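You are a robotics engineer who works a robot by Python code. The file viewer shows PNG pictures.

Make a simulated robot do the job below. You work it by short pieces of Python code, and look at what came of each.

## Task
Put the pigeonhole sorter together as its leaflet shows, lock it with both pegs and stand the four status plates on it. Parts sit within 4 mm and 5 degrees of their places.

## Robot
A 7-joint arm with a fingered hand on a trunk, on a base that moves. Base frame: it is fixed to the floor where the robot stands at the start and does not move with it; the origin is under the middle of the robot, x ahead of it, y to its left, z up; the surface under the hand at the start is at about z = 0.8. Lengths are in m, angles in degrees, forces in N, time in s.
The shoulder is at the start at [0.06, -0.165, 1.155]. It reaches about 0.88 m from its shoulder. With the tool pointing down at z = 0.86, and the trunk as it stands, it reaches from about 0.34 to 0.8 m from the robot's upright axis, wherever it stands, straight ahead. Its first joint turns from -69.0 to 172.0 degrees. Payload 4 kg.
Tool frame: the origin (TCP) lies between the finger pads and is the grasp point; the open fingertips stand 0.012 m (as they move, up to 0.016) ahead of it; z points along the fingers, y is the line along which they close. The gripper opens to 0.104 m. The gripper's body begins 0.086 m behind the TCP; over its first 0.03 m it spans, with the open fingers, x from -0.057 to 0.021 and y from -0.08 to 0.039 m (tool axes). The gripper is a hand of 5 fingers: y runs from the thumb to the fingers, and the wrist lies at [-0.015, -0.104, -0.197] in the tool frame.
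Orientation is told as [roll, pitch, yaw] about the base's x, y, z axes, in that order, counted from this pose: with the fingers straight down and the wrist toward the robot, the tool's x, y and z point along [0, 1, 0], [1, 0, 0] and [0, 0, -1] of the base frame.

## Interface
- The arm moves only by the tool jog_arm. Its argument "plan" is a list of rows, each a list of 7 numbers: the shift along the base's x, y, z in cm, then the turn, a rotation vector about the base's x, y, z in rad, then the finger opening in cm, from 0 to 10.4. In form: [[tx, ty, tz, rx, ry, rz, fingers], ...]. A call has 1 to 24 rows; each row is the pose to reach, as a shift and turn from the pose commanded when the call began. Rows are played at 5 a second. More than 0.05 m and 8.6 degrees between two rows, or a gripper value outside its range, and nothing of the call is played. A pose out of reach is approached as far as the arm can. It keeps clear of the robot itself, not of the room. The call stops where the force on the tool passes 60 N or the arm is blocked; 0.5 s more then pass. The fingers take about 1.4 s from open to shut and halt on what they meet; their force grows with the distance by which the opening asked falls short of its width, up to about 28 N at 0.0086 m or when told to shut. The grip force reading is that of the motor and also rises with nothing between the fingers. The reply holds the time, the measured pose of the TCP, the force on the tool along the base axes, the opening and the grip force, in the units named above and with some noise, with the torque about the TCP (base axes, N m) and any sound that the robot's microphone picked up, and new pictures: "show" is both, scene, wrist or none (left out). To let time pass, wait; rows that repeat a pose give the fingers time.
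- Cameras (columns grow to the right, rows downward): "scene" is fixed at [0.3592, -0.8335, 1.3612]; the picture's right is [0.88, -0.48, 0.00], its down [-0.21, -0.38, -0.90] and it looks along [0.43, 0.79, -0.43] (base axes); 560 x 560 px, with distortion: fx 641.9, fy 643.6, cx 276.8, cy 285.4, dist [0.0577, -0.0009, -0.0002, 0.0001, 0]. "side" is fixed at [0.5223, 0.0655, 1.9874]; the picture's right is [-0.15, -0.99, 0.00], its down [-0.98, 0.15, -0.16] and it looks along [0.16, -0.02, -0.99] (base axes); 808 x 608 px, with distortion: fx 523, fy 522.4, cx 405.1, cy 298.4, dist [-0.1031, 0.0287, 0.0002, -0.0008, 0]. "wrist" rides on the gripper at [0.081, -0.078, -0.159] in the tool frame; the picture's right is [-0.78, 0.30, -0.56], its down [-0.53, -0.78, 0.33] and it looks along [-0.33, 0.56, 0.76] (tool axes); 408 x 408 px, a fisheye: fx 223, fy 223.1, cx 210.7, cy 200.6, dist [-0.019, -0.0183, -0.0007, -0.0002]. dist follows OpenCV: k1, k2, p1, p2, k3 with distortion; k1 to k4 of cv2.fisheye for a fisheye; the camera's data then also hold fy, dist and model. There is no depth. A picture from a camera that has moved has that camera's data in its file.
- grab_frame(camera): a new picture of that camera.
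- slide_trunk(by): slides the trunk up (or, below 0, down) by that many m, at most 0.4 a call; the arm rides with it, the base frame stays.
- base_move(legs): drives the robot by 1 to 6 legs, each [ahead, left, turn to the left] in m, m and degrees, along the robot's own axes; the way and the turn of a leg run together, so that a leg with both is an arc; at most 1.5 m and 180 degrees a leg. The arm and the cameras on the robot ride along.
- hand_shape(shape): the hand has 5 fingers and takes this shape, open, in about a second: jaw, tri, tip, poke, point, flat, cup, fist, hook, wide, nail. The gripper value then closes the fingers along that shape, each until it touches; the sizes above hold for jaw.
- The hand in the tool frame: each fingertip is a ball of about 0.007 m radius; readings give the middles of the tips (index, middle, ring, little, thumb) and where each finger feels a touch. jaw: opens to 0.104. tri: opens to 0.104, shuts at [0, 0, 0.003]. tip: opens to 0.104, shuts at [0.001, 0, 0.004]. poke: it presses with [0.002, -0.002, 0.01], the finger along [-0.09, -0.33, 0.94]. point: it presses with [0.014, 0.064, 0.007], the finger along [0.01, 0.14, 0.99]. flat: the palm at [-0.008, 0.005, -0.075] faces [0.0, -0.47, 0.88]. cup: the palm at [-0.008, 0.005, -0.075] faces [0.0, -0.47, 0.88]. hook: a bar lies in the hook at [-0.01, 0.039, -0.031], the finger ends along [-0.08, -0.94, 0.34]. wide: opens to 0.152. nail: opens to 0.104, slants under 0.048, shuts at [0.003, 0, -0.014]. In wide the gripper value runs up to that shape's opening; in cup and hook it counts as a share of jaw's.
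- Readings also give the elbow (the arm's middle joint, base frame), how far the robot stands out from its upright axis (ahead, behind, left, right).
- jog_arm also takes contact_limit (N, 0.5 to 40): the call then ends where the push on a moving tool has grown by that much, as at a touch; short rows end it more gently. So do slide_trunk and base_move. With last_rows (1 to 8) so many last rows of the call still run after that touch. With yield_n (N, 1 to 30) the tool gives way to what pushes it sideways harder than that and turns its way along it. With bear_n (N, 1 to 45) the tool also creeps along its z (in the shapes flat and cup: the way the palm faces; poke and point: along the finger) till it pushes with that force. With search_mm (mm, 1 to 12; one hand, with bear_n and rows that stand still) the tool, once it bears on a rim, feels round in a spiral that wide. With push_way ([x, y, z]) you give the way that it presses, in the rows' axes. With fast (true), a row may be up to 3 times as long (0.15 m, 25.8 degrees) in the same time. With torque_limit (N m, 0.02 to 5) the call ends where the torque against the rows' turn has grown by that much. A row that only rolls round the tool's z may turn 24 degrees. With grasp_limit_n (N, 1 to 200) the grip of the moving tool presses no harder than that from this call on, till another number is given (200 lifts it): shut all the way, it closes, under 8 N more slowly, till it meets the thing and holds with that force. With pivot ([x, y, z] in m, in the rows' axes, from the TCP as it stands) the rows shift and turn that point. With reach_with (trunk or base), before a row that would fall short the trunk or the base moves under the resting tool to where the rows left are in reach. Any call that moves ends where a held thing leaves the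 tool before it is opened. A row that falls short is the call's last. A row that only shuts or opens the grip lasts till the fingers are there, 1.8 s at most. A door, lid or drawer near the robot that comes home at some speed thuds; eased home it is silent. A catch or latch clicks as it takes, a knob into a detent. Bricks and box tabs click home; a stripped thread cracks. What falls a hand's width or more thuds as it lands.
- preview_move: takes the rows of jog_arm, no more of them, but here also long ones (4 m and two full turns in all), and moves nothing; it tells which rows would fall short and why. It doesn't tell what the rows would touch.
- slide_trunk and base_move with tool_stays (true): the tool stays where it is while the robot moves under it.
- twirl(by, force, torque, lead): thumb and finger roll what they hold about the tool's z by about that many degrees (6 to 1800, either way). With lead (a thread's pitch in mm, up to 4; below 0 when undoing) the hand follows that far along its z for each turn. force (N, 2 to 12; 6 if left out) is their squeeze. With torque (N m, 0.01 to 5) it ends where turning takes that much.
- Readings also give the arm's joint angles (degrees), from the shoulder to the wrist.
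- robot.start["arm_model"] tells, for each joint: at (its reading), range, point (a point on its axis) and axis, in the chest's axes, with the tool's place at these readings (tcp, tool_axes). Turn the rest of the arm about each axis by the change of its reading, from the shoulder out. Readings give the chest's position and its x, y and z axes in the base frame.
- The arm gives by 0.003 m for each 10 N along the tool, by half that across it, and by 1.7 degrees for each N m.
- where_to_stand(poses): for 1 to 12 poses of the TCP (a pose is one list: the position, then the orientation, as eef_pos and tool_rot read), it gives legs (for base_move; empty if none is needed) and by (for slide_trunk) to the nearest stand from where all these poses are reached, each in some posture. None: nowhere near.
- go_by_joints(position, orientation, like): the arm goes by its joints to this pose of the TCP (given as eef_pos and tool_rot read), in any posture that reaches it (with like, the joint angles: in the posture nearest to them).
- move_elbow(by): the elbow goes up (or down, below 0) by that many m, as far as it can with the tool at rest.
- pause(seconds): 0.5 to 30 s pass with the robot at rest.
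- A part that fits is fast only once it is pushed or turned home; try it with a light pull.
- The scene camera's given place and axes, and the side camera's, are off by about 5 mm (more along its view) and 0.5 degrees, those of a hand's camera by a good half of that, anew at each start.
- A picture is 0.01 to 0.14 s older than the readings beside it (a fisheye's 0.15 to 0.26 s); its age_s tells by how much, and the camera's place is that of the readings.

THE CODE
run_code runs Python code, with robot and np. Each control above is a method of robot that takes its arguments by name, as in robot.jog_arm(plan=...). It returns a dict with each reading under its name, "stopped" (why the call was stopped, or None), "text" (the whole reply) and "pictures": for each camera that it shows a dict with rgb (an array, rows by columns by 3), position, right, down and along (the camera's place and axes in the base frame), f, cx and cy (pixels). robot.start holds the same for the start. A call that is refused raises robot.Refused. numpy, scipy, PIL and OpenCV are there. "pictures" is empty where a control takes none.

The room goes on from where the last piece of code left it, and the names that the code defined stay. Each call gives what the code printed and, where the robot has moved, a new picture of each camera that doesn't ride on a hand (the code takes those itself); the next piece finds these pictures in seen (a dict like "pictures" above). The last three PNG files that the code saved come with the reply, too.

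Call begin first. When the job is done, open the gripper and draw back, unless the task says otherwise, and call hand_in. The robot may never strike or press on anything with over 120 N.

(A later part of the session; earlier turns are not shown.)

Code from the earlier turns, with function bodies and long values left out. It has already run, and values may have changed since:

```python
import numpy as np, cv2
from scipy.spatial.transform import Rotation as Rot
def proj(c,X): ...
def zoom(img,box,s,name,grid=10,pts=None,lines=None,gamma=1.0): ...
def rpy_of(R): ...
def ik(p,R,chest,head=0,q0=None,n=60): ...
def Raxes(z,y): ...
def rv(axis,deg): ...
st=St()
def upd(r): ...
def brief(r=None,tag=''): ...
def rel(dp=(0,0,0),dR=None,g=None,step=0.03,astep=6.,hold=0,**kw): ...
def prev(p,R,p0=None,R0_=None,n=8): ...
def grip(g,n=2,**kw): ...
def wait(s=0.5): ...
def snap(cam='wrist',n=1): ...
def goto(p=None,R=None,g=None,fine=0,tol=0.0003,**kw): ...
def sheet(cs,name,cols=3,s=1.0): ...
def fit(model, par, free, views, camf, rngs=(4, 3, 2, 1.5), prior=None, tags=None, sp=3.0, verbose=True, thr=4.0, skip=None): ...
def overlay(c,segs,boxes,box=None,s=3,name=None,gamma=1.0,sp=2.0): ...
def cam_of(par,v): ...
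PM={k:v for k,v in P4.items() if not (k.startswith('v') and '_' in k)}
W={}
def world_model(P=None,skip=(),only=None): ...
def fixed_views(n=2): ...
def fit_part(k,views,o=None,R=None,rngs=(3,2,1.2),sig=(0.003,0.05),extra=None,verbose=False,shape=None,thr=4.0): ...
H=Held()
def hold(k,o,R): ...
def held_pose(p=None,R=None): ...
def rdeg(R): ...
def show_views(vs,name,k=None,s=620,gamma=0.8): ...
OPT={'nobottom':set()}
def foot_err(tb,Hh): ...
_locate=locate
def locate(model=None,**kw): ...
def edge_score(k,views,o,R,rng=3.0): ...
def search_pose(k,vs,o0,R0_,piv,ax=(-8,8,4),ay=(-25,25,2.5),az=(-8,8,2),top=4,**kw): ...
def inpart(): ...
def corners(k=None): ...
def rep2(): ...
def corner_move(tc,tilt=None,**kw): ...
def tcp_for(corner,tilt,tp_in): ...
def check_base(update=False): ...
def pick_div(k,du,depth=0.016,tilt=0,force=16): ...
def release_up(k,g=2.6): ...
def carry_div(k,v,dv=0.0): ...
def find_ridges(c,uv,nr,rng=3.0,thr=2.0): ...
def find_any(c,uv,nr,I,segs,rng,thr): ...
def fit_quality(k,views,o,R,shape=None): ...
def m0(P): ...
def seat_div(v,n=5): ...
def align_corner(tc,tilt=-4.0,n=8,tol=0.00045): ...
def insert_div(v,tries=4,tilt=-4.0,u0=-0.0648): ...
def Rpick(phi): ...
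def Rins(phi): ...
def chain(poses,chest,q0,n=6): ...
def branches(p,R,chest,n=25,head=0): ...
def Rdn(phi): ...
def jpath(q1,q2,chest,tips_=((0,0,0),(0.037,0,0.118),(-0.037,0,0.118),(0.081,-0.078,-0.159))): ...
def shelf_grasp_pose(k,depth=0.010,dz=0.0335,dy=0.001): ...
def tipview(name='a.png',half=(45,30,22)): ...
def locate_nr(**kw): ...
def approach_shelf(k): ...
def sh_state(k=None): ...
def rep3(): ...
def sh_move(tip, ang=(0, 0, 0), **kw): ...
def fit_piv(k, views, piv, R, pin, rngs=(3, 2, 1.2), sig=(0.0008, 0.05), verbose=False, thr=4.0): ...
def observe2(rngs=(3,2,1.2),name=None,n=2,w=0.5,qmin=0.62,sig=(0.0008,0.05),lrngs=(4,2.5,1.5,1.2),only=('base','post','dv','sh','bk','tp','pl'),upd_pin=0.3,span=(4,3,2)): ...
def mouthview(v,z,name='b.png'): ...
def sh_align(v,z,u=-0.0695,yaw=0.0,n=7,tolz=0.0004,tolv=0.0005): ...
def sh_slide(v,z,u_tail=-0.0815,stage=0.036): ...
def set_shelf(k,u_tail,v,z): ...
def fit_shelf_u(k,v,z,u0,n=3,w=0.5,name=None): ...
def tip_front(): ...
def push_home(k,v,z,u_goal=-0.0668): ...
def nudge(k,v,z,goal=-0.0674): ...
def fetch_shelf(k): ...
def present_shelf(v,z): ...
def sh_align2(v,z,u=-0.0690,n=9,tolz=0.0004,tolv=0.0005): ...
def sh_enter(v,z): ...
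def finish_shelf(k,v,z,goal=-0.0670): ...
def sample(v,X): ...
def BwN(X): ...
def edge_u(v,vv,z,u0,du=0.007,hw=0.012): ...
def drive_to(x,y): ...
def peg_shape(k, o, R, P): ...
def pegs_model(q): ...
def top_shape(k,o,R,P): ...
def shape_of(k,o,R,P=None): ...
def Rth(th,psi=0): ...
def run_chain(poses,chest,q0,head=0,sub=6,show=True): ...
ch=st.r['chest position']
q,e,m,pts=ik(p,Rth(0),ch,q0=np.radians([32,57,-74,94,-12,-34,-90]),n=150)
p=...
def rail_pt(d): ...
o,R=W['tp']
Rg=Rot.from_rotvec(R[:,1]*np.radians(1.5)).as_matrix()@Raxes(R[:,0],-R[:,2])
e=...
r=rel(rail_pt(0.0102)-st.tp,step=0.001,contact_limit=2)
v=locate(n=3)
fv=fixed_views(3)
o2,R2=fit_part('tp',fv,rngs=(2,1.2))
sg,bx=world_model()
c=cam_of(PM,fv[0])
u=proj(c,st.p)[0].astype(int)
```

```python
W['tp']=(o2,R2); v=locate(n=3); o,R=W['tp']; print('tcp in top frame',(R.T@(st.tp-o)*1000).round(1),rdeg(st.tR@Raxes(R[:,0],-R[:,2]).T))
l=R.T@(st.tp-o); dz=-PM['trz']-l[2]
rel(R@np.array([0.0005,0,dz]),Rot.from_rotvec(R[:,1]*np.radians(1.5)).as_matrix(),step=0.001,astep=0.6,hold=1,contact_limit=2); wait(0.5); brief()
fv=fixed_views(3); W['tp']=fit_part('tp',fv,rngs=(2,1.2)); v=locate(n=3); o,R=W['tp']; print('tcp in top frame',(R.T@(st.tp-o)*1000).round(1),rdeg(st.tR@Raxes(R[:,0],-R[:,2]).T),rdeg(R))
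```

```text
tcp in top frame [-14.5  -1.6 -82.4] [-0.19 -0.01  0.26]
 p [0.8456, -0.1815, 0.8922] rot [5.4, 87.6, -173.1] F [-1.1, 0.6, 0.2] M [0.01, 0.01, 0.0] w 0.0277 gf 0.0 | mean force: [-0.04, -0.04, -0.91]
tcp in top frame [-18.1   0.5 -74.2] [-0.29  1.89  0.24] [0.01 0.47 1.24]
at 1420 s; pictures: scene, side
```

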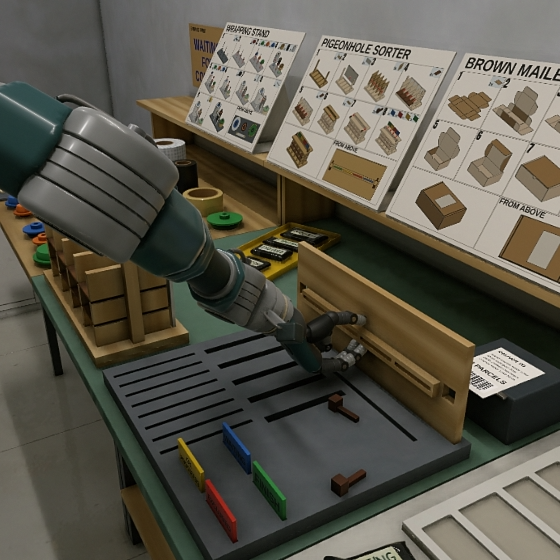

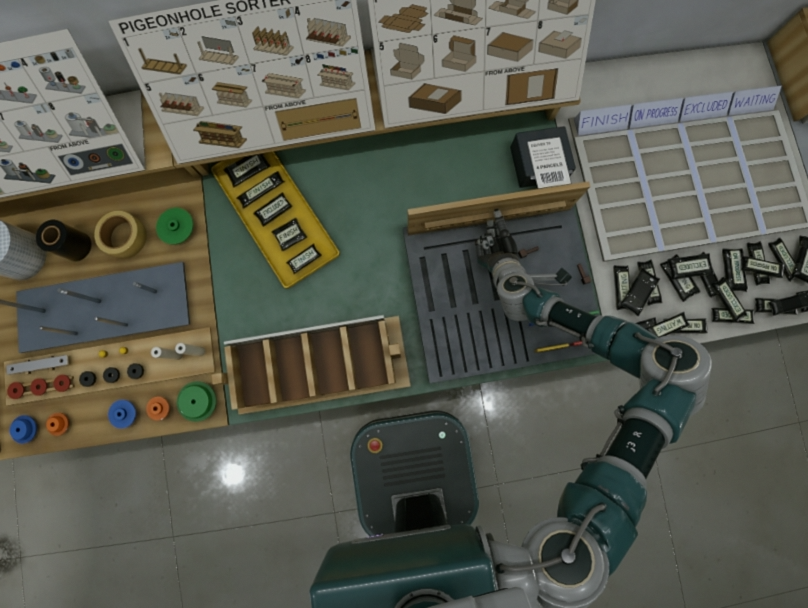

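```python
def in_top(n=3):
    fv=fixed_views(n); W['tp']=fit_part('tp',fv,rngs=(2,1.2)); v=locate(n=n,rngs=(4,3,2,1.5,1.2)); o,R=W['tp']; st.vs=[v]+fv
    l=R.T@(st.tp-o); print('tcp in top frame',(l*1000).round(1),'by reading',(R.T@(st.p-o)*1000).round(1),rdeg(st.tR@Raxes(R[:,0],-R[:,2]).T),rdeg(R),st.r.get('touch')); return l
rel((0,0,-0.0040),step=0.001,hold=1,contact_limit=2); wait(0.5); brief(); l=in_top()
sg,bx=world_model(); fv=st.vs[1:]; c=cam_of(PM,fv[0]); u=proj(c,st.p)[0].astype(int)
sheet([overlay(cam_of(PM,st.vs[0]),sg,bx,box=(0,60,300,360),s=850,gamma=0.7),zoom(fv[0],(u[0]-60,u[1]-50,u[0]+40,u[1]+50),8.5,None,grid=0,gamma=0.7)],'a.png',cols=2)
```

```text
p [0.8448, -0.1814, 0.8871] rot [5.4, 87.7, -173.0] F [-0.4, 0.0, -0.3] M [-0.03, -0.01, 0.01] w 0.0277 gf 0.0 | mean force: [-0.06, 0.08, 0.27]
tcp in top frame [-18.3   0.5 -78.6] by reading [-19.6   0.9 -80.4] [-0.13  1.55  0.2 ] [0.   0.63 1.23] None
at 1422 s; pictures: scene, side, a.png
```

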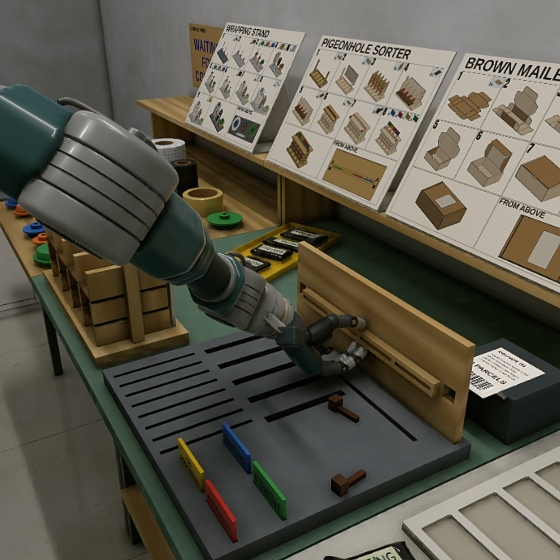

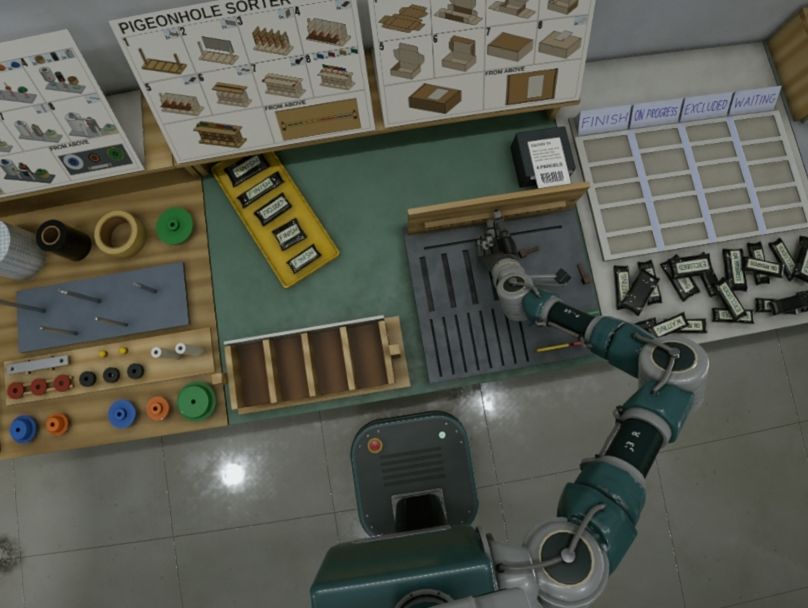

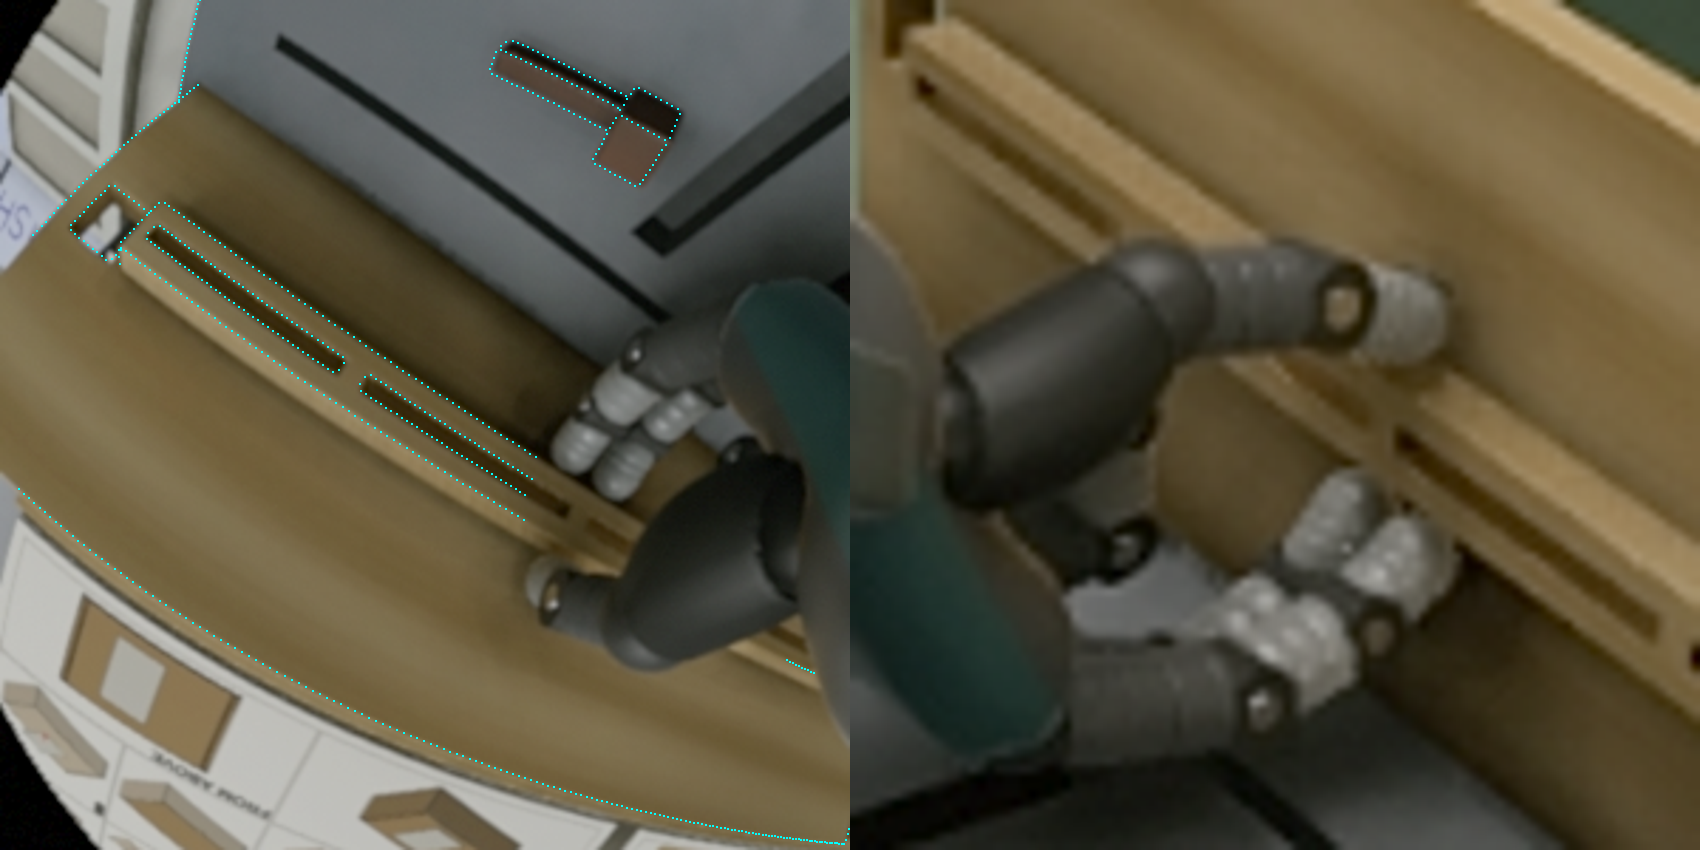

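```python
r=rel(W['tp'][1]@np.array([0.0025,0,0]),step=0.0005,hold=1,contact_limit=2); wait(0.5); brief(); l=in_top()
r=grip(0.0,n=3,grasp_limit_n=18); brief(r); wait(0.5); brief(); print(st.r['fingertips']); l=in_top()
fv=st.vs[1:]; c=cam_of(PM,fv[0]); u=proj(c,st.p)[0].astype(int); sg,bx=world_model()
sheet([overlay(cam_of(PM,st.vs[0]),sg,bx,box=(130,170,280,320),s=850,gamma=0.7),zoom(fv[0],(u[0]-45,u[1]-35,u[0]+25,u[1]+35),12,None,grid=0,gamma=0.7)],'a.png',cols=2)
```

```text
p [0.8481, -0.1802, 0.8851] rot [5.1, 87.7, -173.4] F [-1.2, 0.8, 0.2] M [-0.01, 0.01, -0.03] w 0.0279 gf 0.0 | mean force: [-0.7, -0.09, 0.28] ; touch: [[0.013, 0.0213, 0.0117], -, -, -, -]
tcp in top frame [-17.3   0.4 -85.6] by reading [-17.2   1.5 -84.7] [-0.59  1.08 -0.3 ] [0.58 1.19 1.8 ] [[0.012, 0.0206, 0.0121], None, None, None, None]
 p [0.8482, -0.1806, 0.8866] rot [5.8, 87.6, -172.6] F [-1.1, -0.7, -0.2] M [-0.01, 0.06, -0.05] w 0.0132 gf 18.2 | mean force: [-1.05, -0.23, 0.25] ; touch: [[0.0076, 0.0089, 0.0058], [-0.0093, 0.0083, 0.0042], -, -, [0.0002, -0.0117, 0.0028]] ; joints allow a turn about the tool's z of: [140.0, -150.0]
 p [0.848, -0.1806, 0.8865] rot [6.4, 87.6, -172.1] F [-0.7, -1.2, -0.2] M [-0.01, 0.05, -0.02] w 0.0121 gf 17.9 | mean force: [-1.14, -0.82, 0.19] ; touch: [[0.0072, 0.0085, 0.0062], [-0.0089, 0.0068, 0.0043], -, -, [0.0003, -0.0128, 0.0025]]
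[[0.0077, 0.0122, 0.0053], [-0.0099, 0.0124, 0.0046], [-0.025, -0.0072, -0.0625], [-0.0357, -0.0077, -0.069], [0.0001, -0.0168, 0.0027]]
tcp in top frame [-16.2  -0.7 -82.4] by reading [-18.1   1.5 -83.2] [-0.61 -0.82 -0.2 ] [0.38 3.3  1.78] [[0.0081, 0.008, 0.0052], [-0.0085, 0.0071, 0.0041], None, None, [0.0003, -0.013, 0.0031]]
at 1427 s; pictures: scene, side, a.png
```

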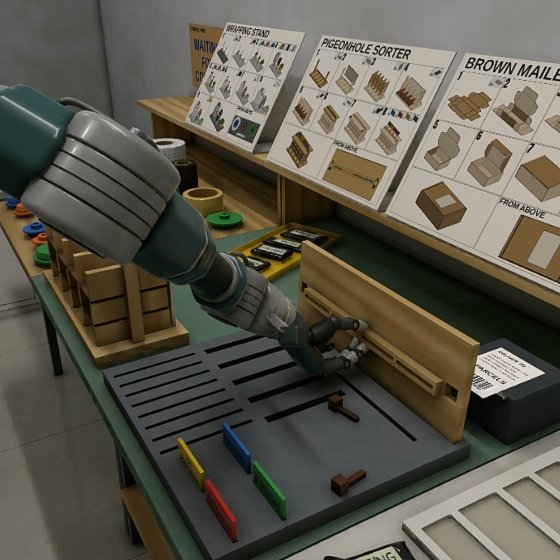

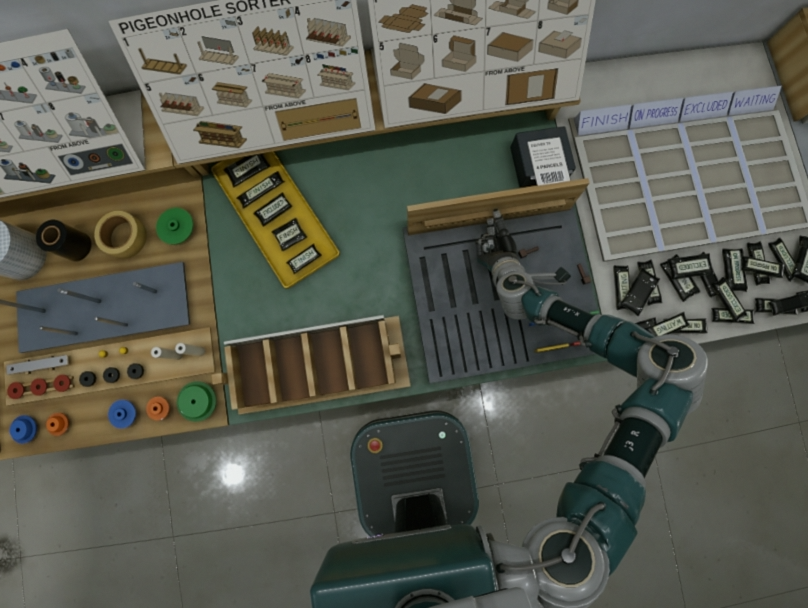

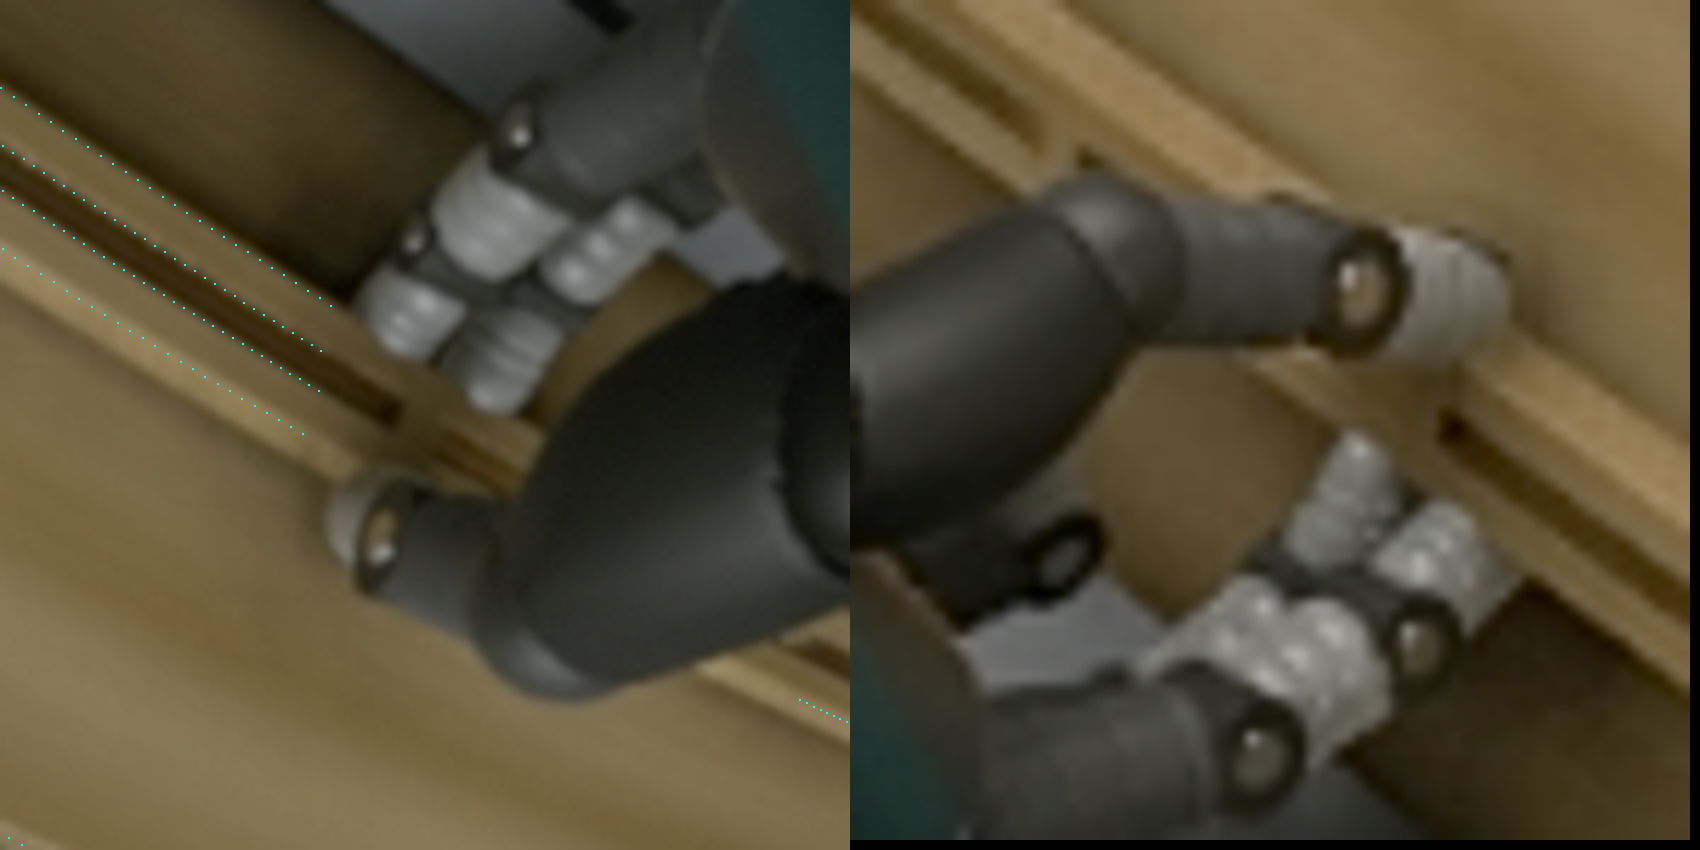

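```python
def top_rep(tag=''):
    o,R=W['tp']; print(tag,'t',st.r['t'],'o',o.round(4),'tcp in top',(R.T@(st.tp-o)*1000).round(1),'hand/top',rdeg(st.tR.T@Raxes(R[:,0],-R[:,2])),'F',st.r.get('mean force'),'w',st.r['grip_width'],'touch',[None if t is None else np.round(np.array(t)*1000,1).tolist() for t in (st.r.get('touch') or [])])
hold('tp',*W['tp']); H.pin=W['tp'][1].T@(st.tp-W['tp'][0])
r=rel((0,0,0.006),step=0.001); wait(1.0); brief()
W['tp']=held_pose()
fv=fixed_views(3); W['tp']=fit_part('tp',fv,rngs=(4,3,2,1.2)); v=locate(n=3,rngs=(4,3,2,1.5,1.2)); top_rep(); print(rdeg(W['tp'][1]))
show_views([v]+fv,'a.png','tp')
```

```text
p [0.8484, -0.1807, 0.893] rot [4.6, 87.4, -173.9] F [0.4, -0.3, -5.7] M [0.01, 0.14, -0.04] w 0.012 gf 17.6 | mean force: [-0.35, 0.15, -5.14] ; touch: [[0.008, 0.0091, 0.0056], [-0.0085, 0.0088, 0.0037], -, -, [0.0007, -0.0126, 0.0027]]
 t 1429.8 o [ 0.8733 -0.1809  0.9731] tcp in top [-17.4  -0.8 -81.1] hand/top [-1.04  0.24 -0.31] F [-0.56, 0.21, -5.27] w 0.012 touch [[8.5, 9.1, 5.6], [-8.9, 8.1, 4.7], None, None, [-0.5, -12.4, 3.0]]
[-0.57  3.64  1.25]
at 1430 s; pictures: scene, side, a.png
```

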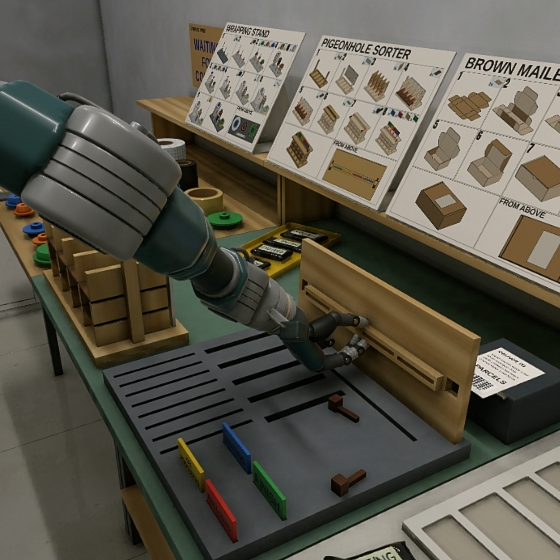

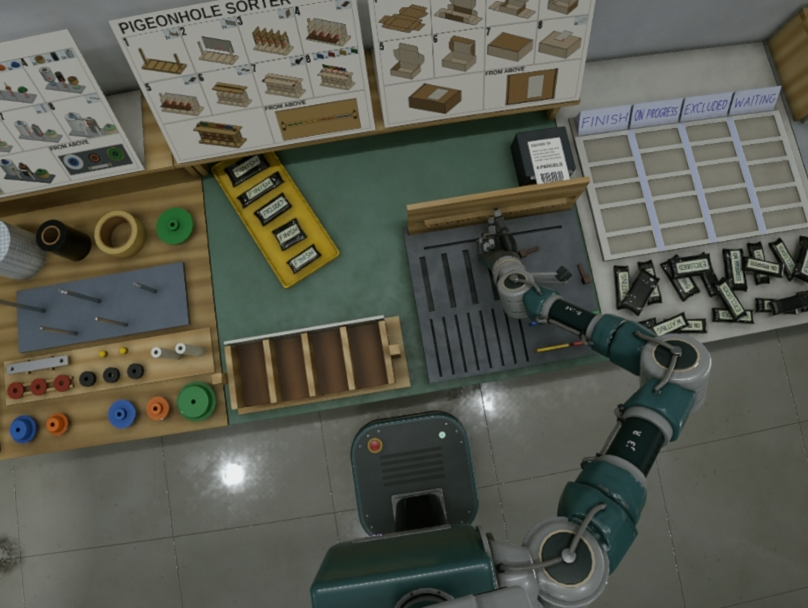

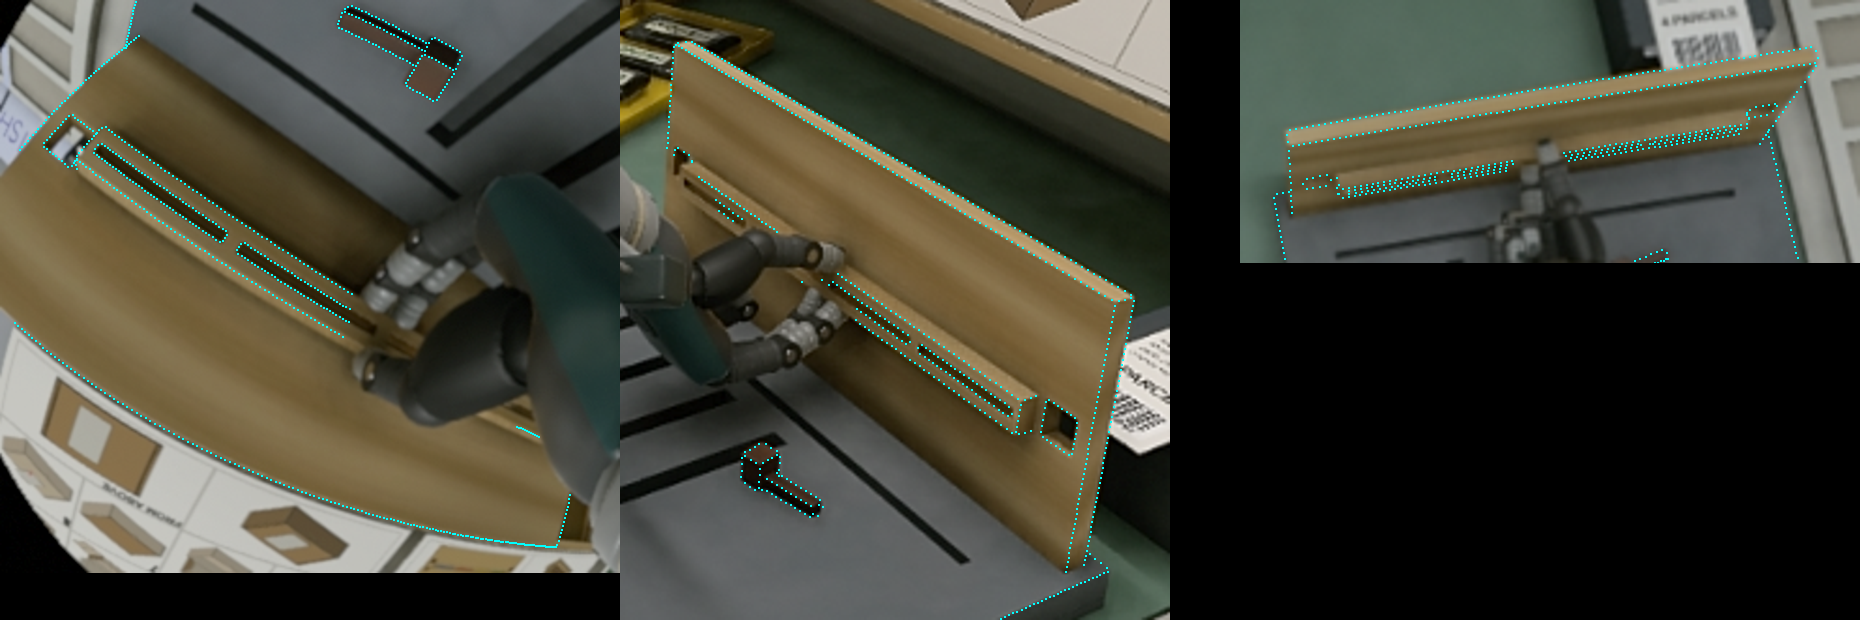

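```python
def obs_top(n=2,w=0.5,name=None,rngs=(5,3,2,1.2),extra=None):
    if w: wait(w)
    W['tp']=held_pose()
    fv=fixed_views(n); v=snap('wrist',n)
    # fixed cameras give the board's pose; the wrist camera gives the hand relative to it
    W['tp']=fit_part('tp',fv,rngs=rngs,sig=(0.004,0.08),extra=extra); st.sdt=dict(st.sd)
    v=locate(n=n,w=0,rngs=(6,4,3,2,1.5,1.2)); st.vs=[v]+fv; hold('tp',*W['tp']); st.q=fit_quality('tp',st.vs,*W['tp'])
    top_rep(f'q{st.q:.2f}')
    if name: show_views(st.vs,name,'tp')
hold('tp',*W['tp'])
r=rel((0.0005,0,0.014),step=0.0015); brief(); OPT['nobottom'].discard('tp')
obs_top(); print(rdeg(W['tp'][1]),st.r['moment'])
obs_top(w=3,n=3,name='a.png',extra=['tW']); print(rdeg(W['tp'][1]),st.r['moment'])
o,R=fit_part('tp',st.vs,rngs=(4,3,2,1.2),extra=['tW','trz']); print(st.Q['tW'],st.Q['trz'],st.sd)
```

```text
p [0.8481, -0.1807, 0.9078] rot [5.3, 87.5, -173.2] F [-0.9, -0.2, -5.6] M [0.03, 0.1, 0.02] w 0.0128 gf 18.2 | touch: [[0.0078, 0.0079, 0.0059], [-0.0086, 0.0081, 0.0038], -, -, [-0.0009, -0.0123, 0.0013]] ; joints allow a turn about the tool's z of: [330.0, -170.0]
q0.28 t 1432.7 o [ 0.8731 -0.1782  0.9858] tcp in top [-14.5  -0.7 -81.9] hand/top [-2.86 -0.27 -1.03] F [0.09, 0.15, -5.29] w 0.0128 touch [[7.3, 9.4, 5.5], [-8.9, 8.2, 3.9], None, None, [-0.3, -11.9, 1.9]]
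[-1.21  5.29  1.8 ] [0.02, 0.1, 0.01]
q0.66 t 1435.7 o [ 0.8726 -0.1715  0.9882] tcp in top [-18.   -5.5 -80.7] hand/top [-2.01 -1.04 -1.55] F [-0.07, 0.03, -4.95] w 0.0127 touch [[10.0, 8.6, 5.7], [-9.7, 8.0, 3.8], None, None, [-0.3, -11.1, 3.0]]
[-1.89  4.27  2.64] [-0.02, 0.1, 0.0]
0.15821968715360205 0.07862958943628073 {'qx': np.float64(0.0001679909077514743), 'qy': np.float64(0.00036527783629037935), 'qz': np.float64(9.86646215727157e-05), 'qa': np.float64(0.000920764560257969), 'qb': np.float64(0.003552499885424175), 'qc': np.float64(0.0012548213092311012), 'tW': np.float64(0.00046400141077724503), 'trz': np.float64(0.00014297813939844874)}
at 1436 s; pictures: scene, side, a.png
```

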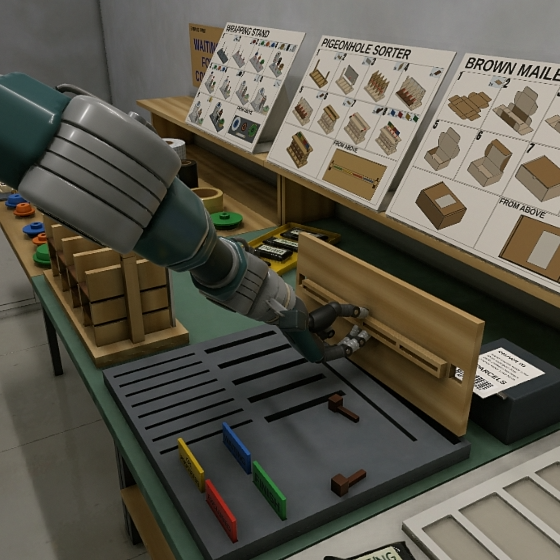

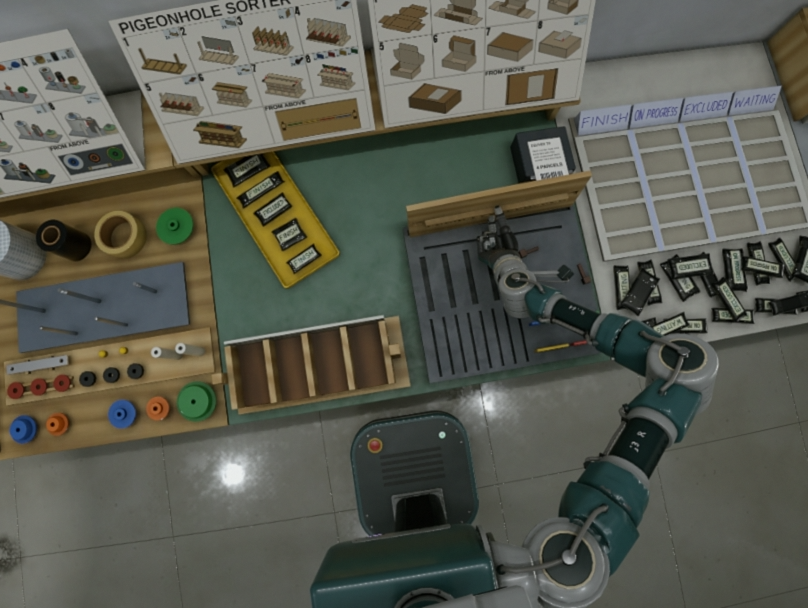

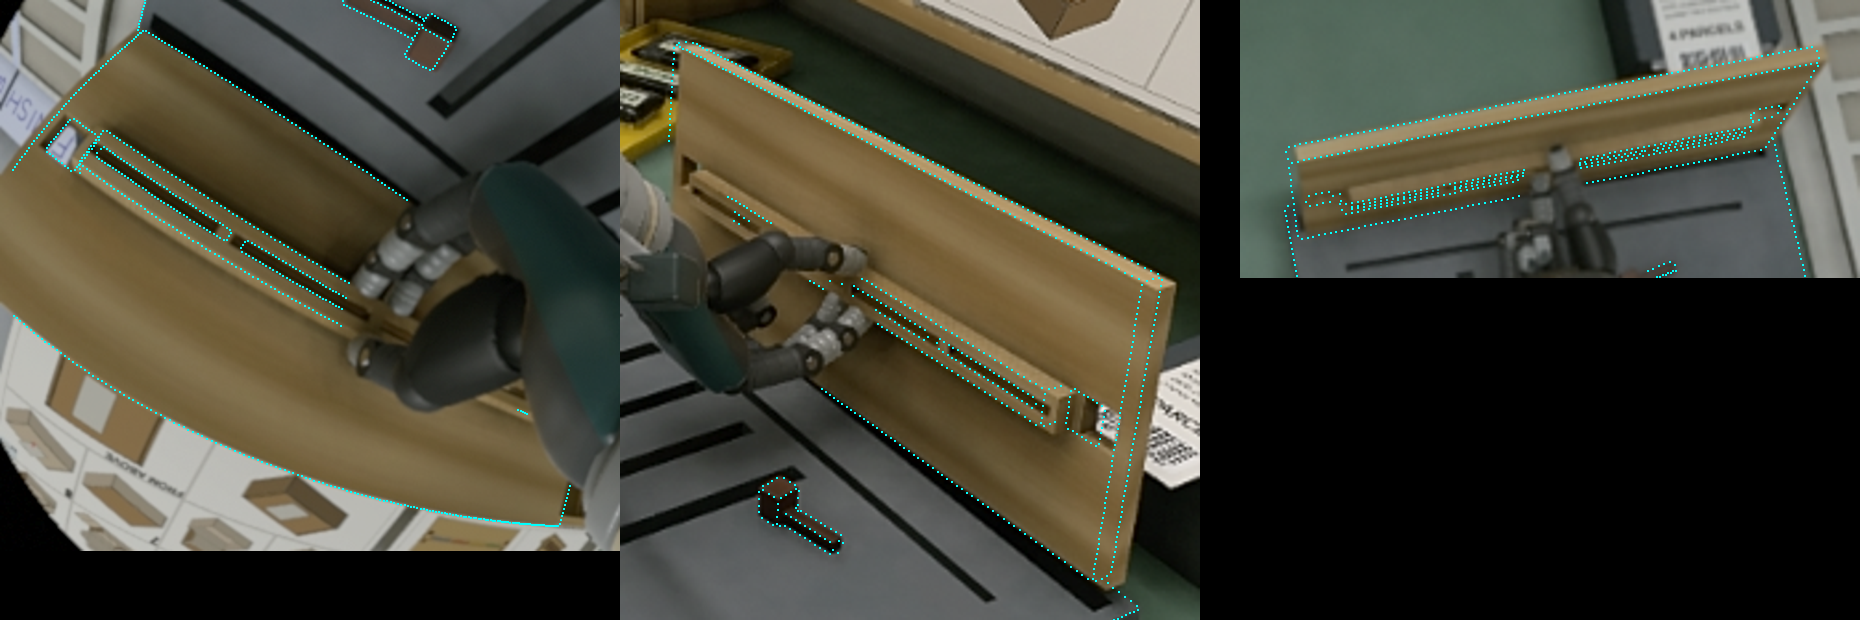

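```python
PM['tW']=0.158; PM['trz']=PM['thz']=0.079
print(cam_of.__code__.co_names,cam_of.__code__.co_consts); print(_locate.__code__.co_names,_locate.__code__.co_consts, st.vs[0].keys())
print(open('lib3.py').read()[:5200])
```

```text
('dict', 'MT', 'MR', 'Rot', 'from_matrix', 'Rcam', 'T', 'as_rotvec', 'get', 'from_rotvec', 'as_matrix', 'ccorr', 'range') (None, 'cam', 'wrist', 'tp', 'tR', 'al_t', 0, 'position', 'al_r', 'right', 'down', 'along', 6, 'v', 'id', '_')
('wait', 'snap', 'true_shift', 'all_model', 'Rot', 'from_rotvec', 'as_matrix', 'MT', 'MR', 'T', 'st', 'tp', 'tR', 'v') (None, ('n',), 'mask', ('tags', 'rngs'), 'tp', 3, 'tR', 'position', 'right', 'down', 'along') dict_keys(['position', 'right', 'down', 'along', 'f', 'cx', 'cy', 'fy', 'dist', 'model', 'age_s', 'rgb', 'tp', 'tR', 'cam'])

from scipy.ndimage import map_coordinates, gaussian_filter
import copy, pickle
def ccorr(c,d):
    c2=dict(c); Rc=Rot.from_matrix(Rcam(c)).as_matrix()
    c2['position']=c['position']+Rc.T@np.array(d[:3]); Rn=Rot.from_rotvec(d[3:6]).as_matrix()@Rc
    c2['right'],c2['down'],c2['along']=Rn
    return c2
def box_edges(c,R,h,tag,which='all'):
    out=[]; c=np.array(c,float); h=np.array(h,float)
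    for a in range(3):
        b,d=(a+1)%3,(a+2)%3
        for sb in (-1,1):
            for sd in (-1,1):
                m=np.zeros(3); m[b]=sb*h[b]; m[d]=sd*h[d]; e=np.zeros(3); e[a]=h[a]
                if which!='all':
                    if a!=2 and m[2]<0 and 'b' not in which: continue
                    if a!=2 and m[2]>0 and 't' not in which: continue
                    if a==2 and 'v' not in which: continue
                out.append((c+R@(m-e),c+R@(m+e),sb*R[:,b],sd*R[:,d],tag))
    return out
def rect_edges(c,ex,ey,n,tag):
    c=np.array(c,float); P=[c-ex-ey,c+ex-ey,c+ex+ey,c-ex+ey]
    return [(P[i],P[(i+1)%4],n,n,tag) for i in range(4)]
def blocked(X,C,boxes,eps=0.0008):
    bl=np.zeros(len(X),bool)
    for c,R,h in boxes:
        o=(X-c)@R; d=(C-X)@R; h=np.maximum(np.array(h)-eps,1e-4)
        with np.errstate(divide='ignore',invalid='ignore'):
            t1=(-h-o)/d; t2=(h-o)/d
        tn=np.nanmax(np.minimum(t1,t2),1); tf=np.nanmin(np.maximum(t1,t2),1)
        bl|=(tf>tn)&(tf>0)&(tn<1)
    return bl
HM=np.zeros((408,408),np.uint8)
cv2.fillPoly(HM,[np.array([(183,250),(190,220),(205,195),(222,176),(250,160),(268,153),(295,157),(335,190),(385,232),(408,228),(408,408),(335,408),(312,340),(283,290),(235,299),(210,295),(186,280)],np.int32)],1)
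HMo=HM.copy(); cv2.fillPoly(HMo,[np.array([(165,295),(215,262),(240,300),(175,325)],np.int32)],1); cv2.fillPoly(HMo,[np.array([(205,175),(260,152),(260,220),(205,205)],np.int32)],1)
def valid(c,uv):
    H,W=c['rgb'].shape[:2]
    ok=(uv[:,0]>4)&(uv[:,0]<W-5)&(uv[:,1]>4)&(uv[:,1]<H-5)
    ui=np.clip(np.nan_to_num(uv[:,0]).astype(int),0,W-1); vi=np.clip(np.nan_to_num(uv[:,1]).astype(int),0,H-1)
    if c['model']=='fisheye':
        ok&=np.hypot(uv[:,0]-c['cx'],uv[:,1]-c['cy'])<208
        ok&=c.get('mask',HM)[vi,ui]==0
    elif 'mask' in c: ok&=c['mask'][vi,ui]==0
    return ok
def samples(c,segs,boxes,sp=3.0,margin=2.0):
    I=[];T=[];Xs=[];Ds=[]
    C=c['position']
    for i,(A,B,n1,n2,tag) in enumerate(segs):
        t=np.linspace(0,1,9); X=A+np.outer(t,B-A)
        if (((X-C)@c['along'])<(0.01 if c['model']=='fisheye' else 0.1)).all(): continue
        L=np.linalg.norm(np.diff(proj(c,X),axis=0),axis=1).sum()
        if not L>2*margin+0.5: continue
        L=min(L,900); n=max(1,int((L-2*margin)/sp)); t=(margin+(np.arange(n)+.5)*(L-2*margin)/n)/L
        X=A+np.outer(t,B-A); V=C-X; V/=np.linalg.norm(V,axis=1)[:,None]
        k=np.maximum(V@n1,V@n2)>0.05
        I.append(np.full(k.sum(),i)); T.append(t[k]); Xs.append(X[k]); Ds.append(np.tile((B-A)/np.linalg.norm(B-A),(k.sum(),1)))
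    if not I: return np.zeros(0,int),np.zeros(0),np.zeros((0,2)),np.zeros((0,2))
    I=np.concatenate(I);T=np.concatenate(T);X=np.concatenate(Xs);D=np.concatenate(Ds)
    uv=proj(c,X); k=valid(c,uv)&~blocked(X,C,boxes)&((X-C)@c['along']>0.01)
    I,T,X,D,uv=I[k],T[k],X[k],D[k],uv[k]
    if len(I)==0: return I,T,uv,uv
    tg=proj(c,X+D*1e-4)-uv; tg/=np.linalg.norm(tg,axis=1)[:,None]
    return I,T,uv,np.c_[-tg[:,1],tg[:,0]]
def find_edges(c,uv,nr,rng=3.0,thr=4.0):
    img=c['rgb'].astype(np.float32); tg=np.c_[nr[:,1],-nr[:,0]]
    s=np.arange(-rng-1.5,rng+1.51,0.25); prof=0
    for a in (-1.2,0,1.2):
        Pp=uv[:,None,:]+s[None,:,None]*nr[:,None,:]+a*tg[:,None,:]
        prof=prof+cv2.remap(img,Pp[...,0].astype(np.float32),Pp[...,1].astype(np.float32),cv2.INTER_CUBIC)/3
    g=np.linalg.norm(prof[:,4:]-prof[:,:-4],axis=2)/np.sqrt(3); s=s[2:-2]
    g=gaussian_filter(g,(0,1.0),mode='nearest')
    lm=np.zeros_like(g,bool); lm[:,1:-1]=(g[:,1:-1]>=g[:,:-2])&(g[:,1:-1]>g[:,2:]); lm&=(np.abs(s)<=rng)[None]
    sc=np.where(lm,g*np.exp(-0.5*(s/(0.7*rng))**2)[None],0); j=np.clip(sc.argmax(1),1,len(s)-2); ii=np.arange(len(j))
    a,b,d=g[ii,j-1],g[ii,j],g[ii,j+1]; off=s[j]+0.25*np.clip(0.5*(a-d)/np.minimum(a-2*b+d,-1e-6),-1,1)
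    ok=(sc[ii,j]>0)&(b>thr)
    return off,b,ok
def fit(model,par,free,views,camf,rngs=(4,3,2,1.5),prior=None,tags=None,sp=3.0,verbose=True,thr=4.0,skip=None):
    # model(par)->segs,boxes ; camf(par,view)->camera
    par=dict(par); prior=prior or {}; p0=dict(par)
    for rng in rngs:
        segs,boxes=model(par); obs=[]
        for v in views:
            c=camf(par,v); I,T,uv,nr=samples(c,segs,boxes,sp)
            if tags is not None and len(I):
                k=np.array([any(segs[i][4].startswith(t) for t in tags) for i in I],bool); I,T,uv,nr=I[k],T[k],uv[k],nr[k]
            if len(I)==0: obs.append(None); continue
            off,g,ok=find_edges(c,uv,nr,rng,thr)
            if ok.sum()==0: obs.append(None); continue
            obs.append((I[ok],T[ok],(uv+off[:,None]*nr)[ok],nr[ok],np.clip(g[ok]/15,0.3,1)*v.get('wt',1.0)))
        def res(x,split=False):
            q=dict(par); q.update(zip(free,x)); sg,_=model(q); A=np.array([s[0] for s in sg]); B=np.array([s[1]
at 1436 s; pictures: none, as the robot has not moved
```

```python
def moved_view(v,dt,dr):
    D=Rot.from_rotvec(dr).as_matrix(); w=dict(v); w['position']=v['tp']+dt+D@(np.array(v['position'])-v['tp'])
    for a in ('right','down','along'): w[a]=D@np.array(v[a])
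    w['tp']=v['tp']+dt; w['tR']=D@v['tR']; return w
HK=['hx','hy','hz','ha','hb','hc']; BK=['qx','qy','qz','qa','qb','qc']
def joint_fit(k,vs,Rh,pin,rngs=(4,3,2,1.2),sh=(0.0015,0.008),sb=(0.0008,0.05),only=None,d0=None,extra=(),sp=2.5):
    # Rh: part's rotation in the tool frame; pin: TCP in the part's frame
    v0=vs[0]; env,occ=world_model(skip=(k,),only=only)
    def poses(q):
        tp=v0['tp']+np.array([q[a] for a in HK[:3]]); tR=Rot.from_rotvec([q[a] for a in HK[3:]]).as_matrix()@v0['tR']
        R=tR@Rot.from_rotvec([q[a] for a in BK[3:]]).as_matrix()@Rh; o=tp-R@(pin+np.array([q[a] for a in BK[:3]]))
        return tp,tR,o,R
    envw=[(a,b,c,d,t.split('@')[0]+'|w') for a,b,c,d,t in env if '@scene' not in t]
    def model(q):
        _,_,o,R=poses(q); s,b=shape_of(k,o,R,q); return s+envw,b+occ
    def camf(q,v):
        if v['cam']=='wrist': v=moved_view(v,np.array([q[a] for a in HK[:3]]),np.array([q[a] for a in HK[3:]]))
        return cam_of(q,v)
    par={**PM,**{a:0. for a in HK+BK}}
    if d0: par.update(d0)
    pr={**{a:(0.,sh[i//3]) for i,a in enumerate(HK)},**{a:(0.,sb[i//3]) for i,a in enumerate(BK)},**{a:0.002 for a in extra}}
    Q,sd,obs=fit(model,par,HK+BK+list(extra),vs,camf,rngs=rngs,prior=pr,sp=sp,verbose=False)
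    tp,tR,o,R=poses(Q); st.Q=Q; st.sd=sd
    return tp,tR,o,R,[moved_view(v0,tp-v0['tp'],Rot.from_matrix(tR@v0['tR'].T).as_rotvec())]+vs[1:]
def obsj(n=2,w=0.5,name=None,qmin=0.6,span=(3,3,3),only=None,upd_pin=0.5,step=1.5,mask=None,**kw):
    k=H.k
    if w: wait(w)
    v=snap('wrist',n)
    if mask is not None: v['mask']=mask
    vs=[v]+fixed_views(n); st.raw=vs
    best=joint_fit(k,vs,H.R,H.pin,only=only,**kw); q=fit_quality(k,best[4],best[2],best[3]); sd=st.sd
    if q<qmin:
        c=[]
        for a in np.arange(-span[0],span[0]+.1,step):
            for b in np.arange(-span[1],span[1]+.1,step):
                for d in np.arange(-span[2],span[2]+.1,step):
                    Rh=rv((1,0,0),a)@rv((0,1,0),b)@rv((0,0,1),d)@H.R; RR=v['tR']@Rh
                    c.append((edge_score(k,vs,v['tp']-RR@H.pin,RR,2.5),Rh))
        c.sort(key=lambda x:-x[0])
        for _,Rh in c[:3]:
            b2=joint_fit(k,vs,Rh,H.pin,only=only,**kw); q2=fit_quality(k,b2[4],b2[2],b2[3])
            if q2>q: best,q,sd=b2,q2,st.sd
    st.tp,st.tR,o,R,st.vs=best; W[k]=(o,R); hold(k,o,R); st.q=q; st.sd=sd
    if q>qmin-0.1: H.pin=H.pin+upd_pin*(R.T@(st.tp-o)-H.pin)
    if name: show_views(st.vs,name,k)
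    return o,R
H.pin=np.array([-0.0172,-0.0007,-0.0808])
import time; t0=time.time(); obsj(name='a.png',qmin=0.8); top_rep(f'q{st.q:.2f}'); print(rdeg(W['tp'][1]),time.time()-t0,(st.tp-st.p).round(4))
```

```text
q0.81 t 1436.2 o [ 0.8733 -0.1788  0.988 ] tcp in top [-19.3   0.7 -80.7] hand/top [-2.01 -1.32 -1.43] F [0.33, 0.04, -5.5] w 0.0127 touch [[10.1, 9.0, 5.7], [-9.4, 8.1, 4.0], None, None, [-0.6, -12.3, 3.5]]
[-1.59  3.89  2.94] 11.786511659622192 [ 0.0007 -0.0012  0.0011]
at 1436 s; pictures: scene, side, a.png
```

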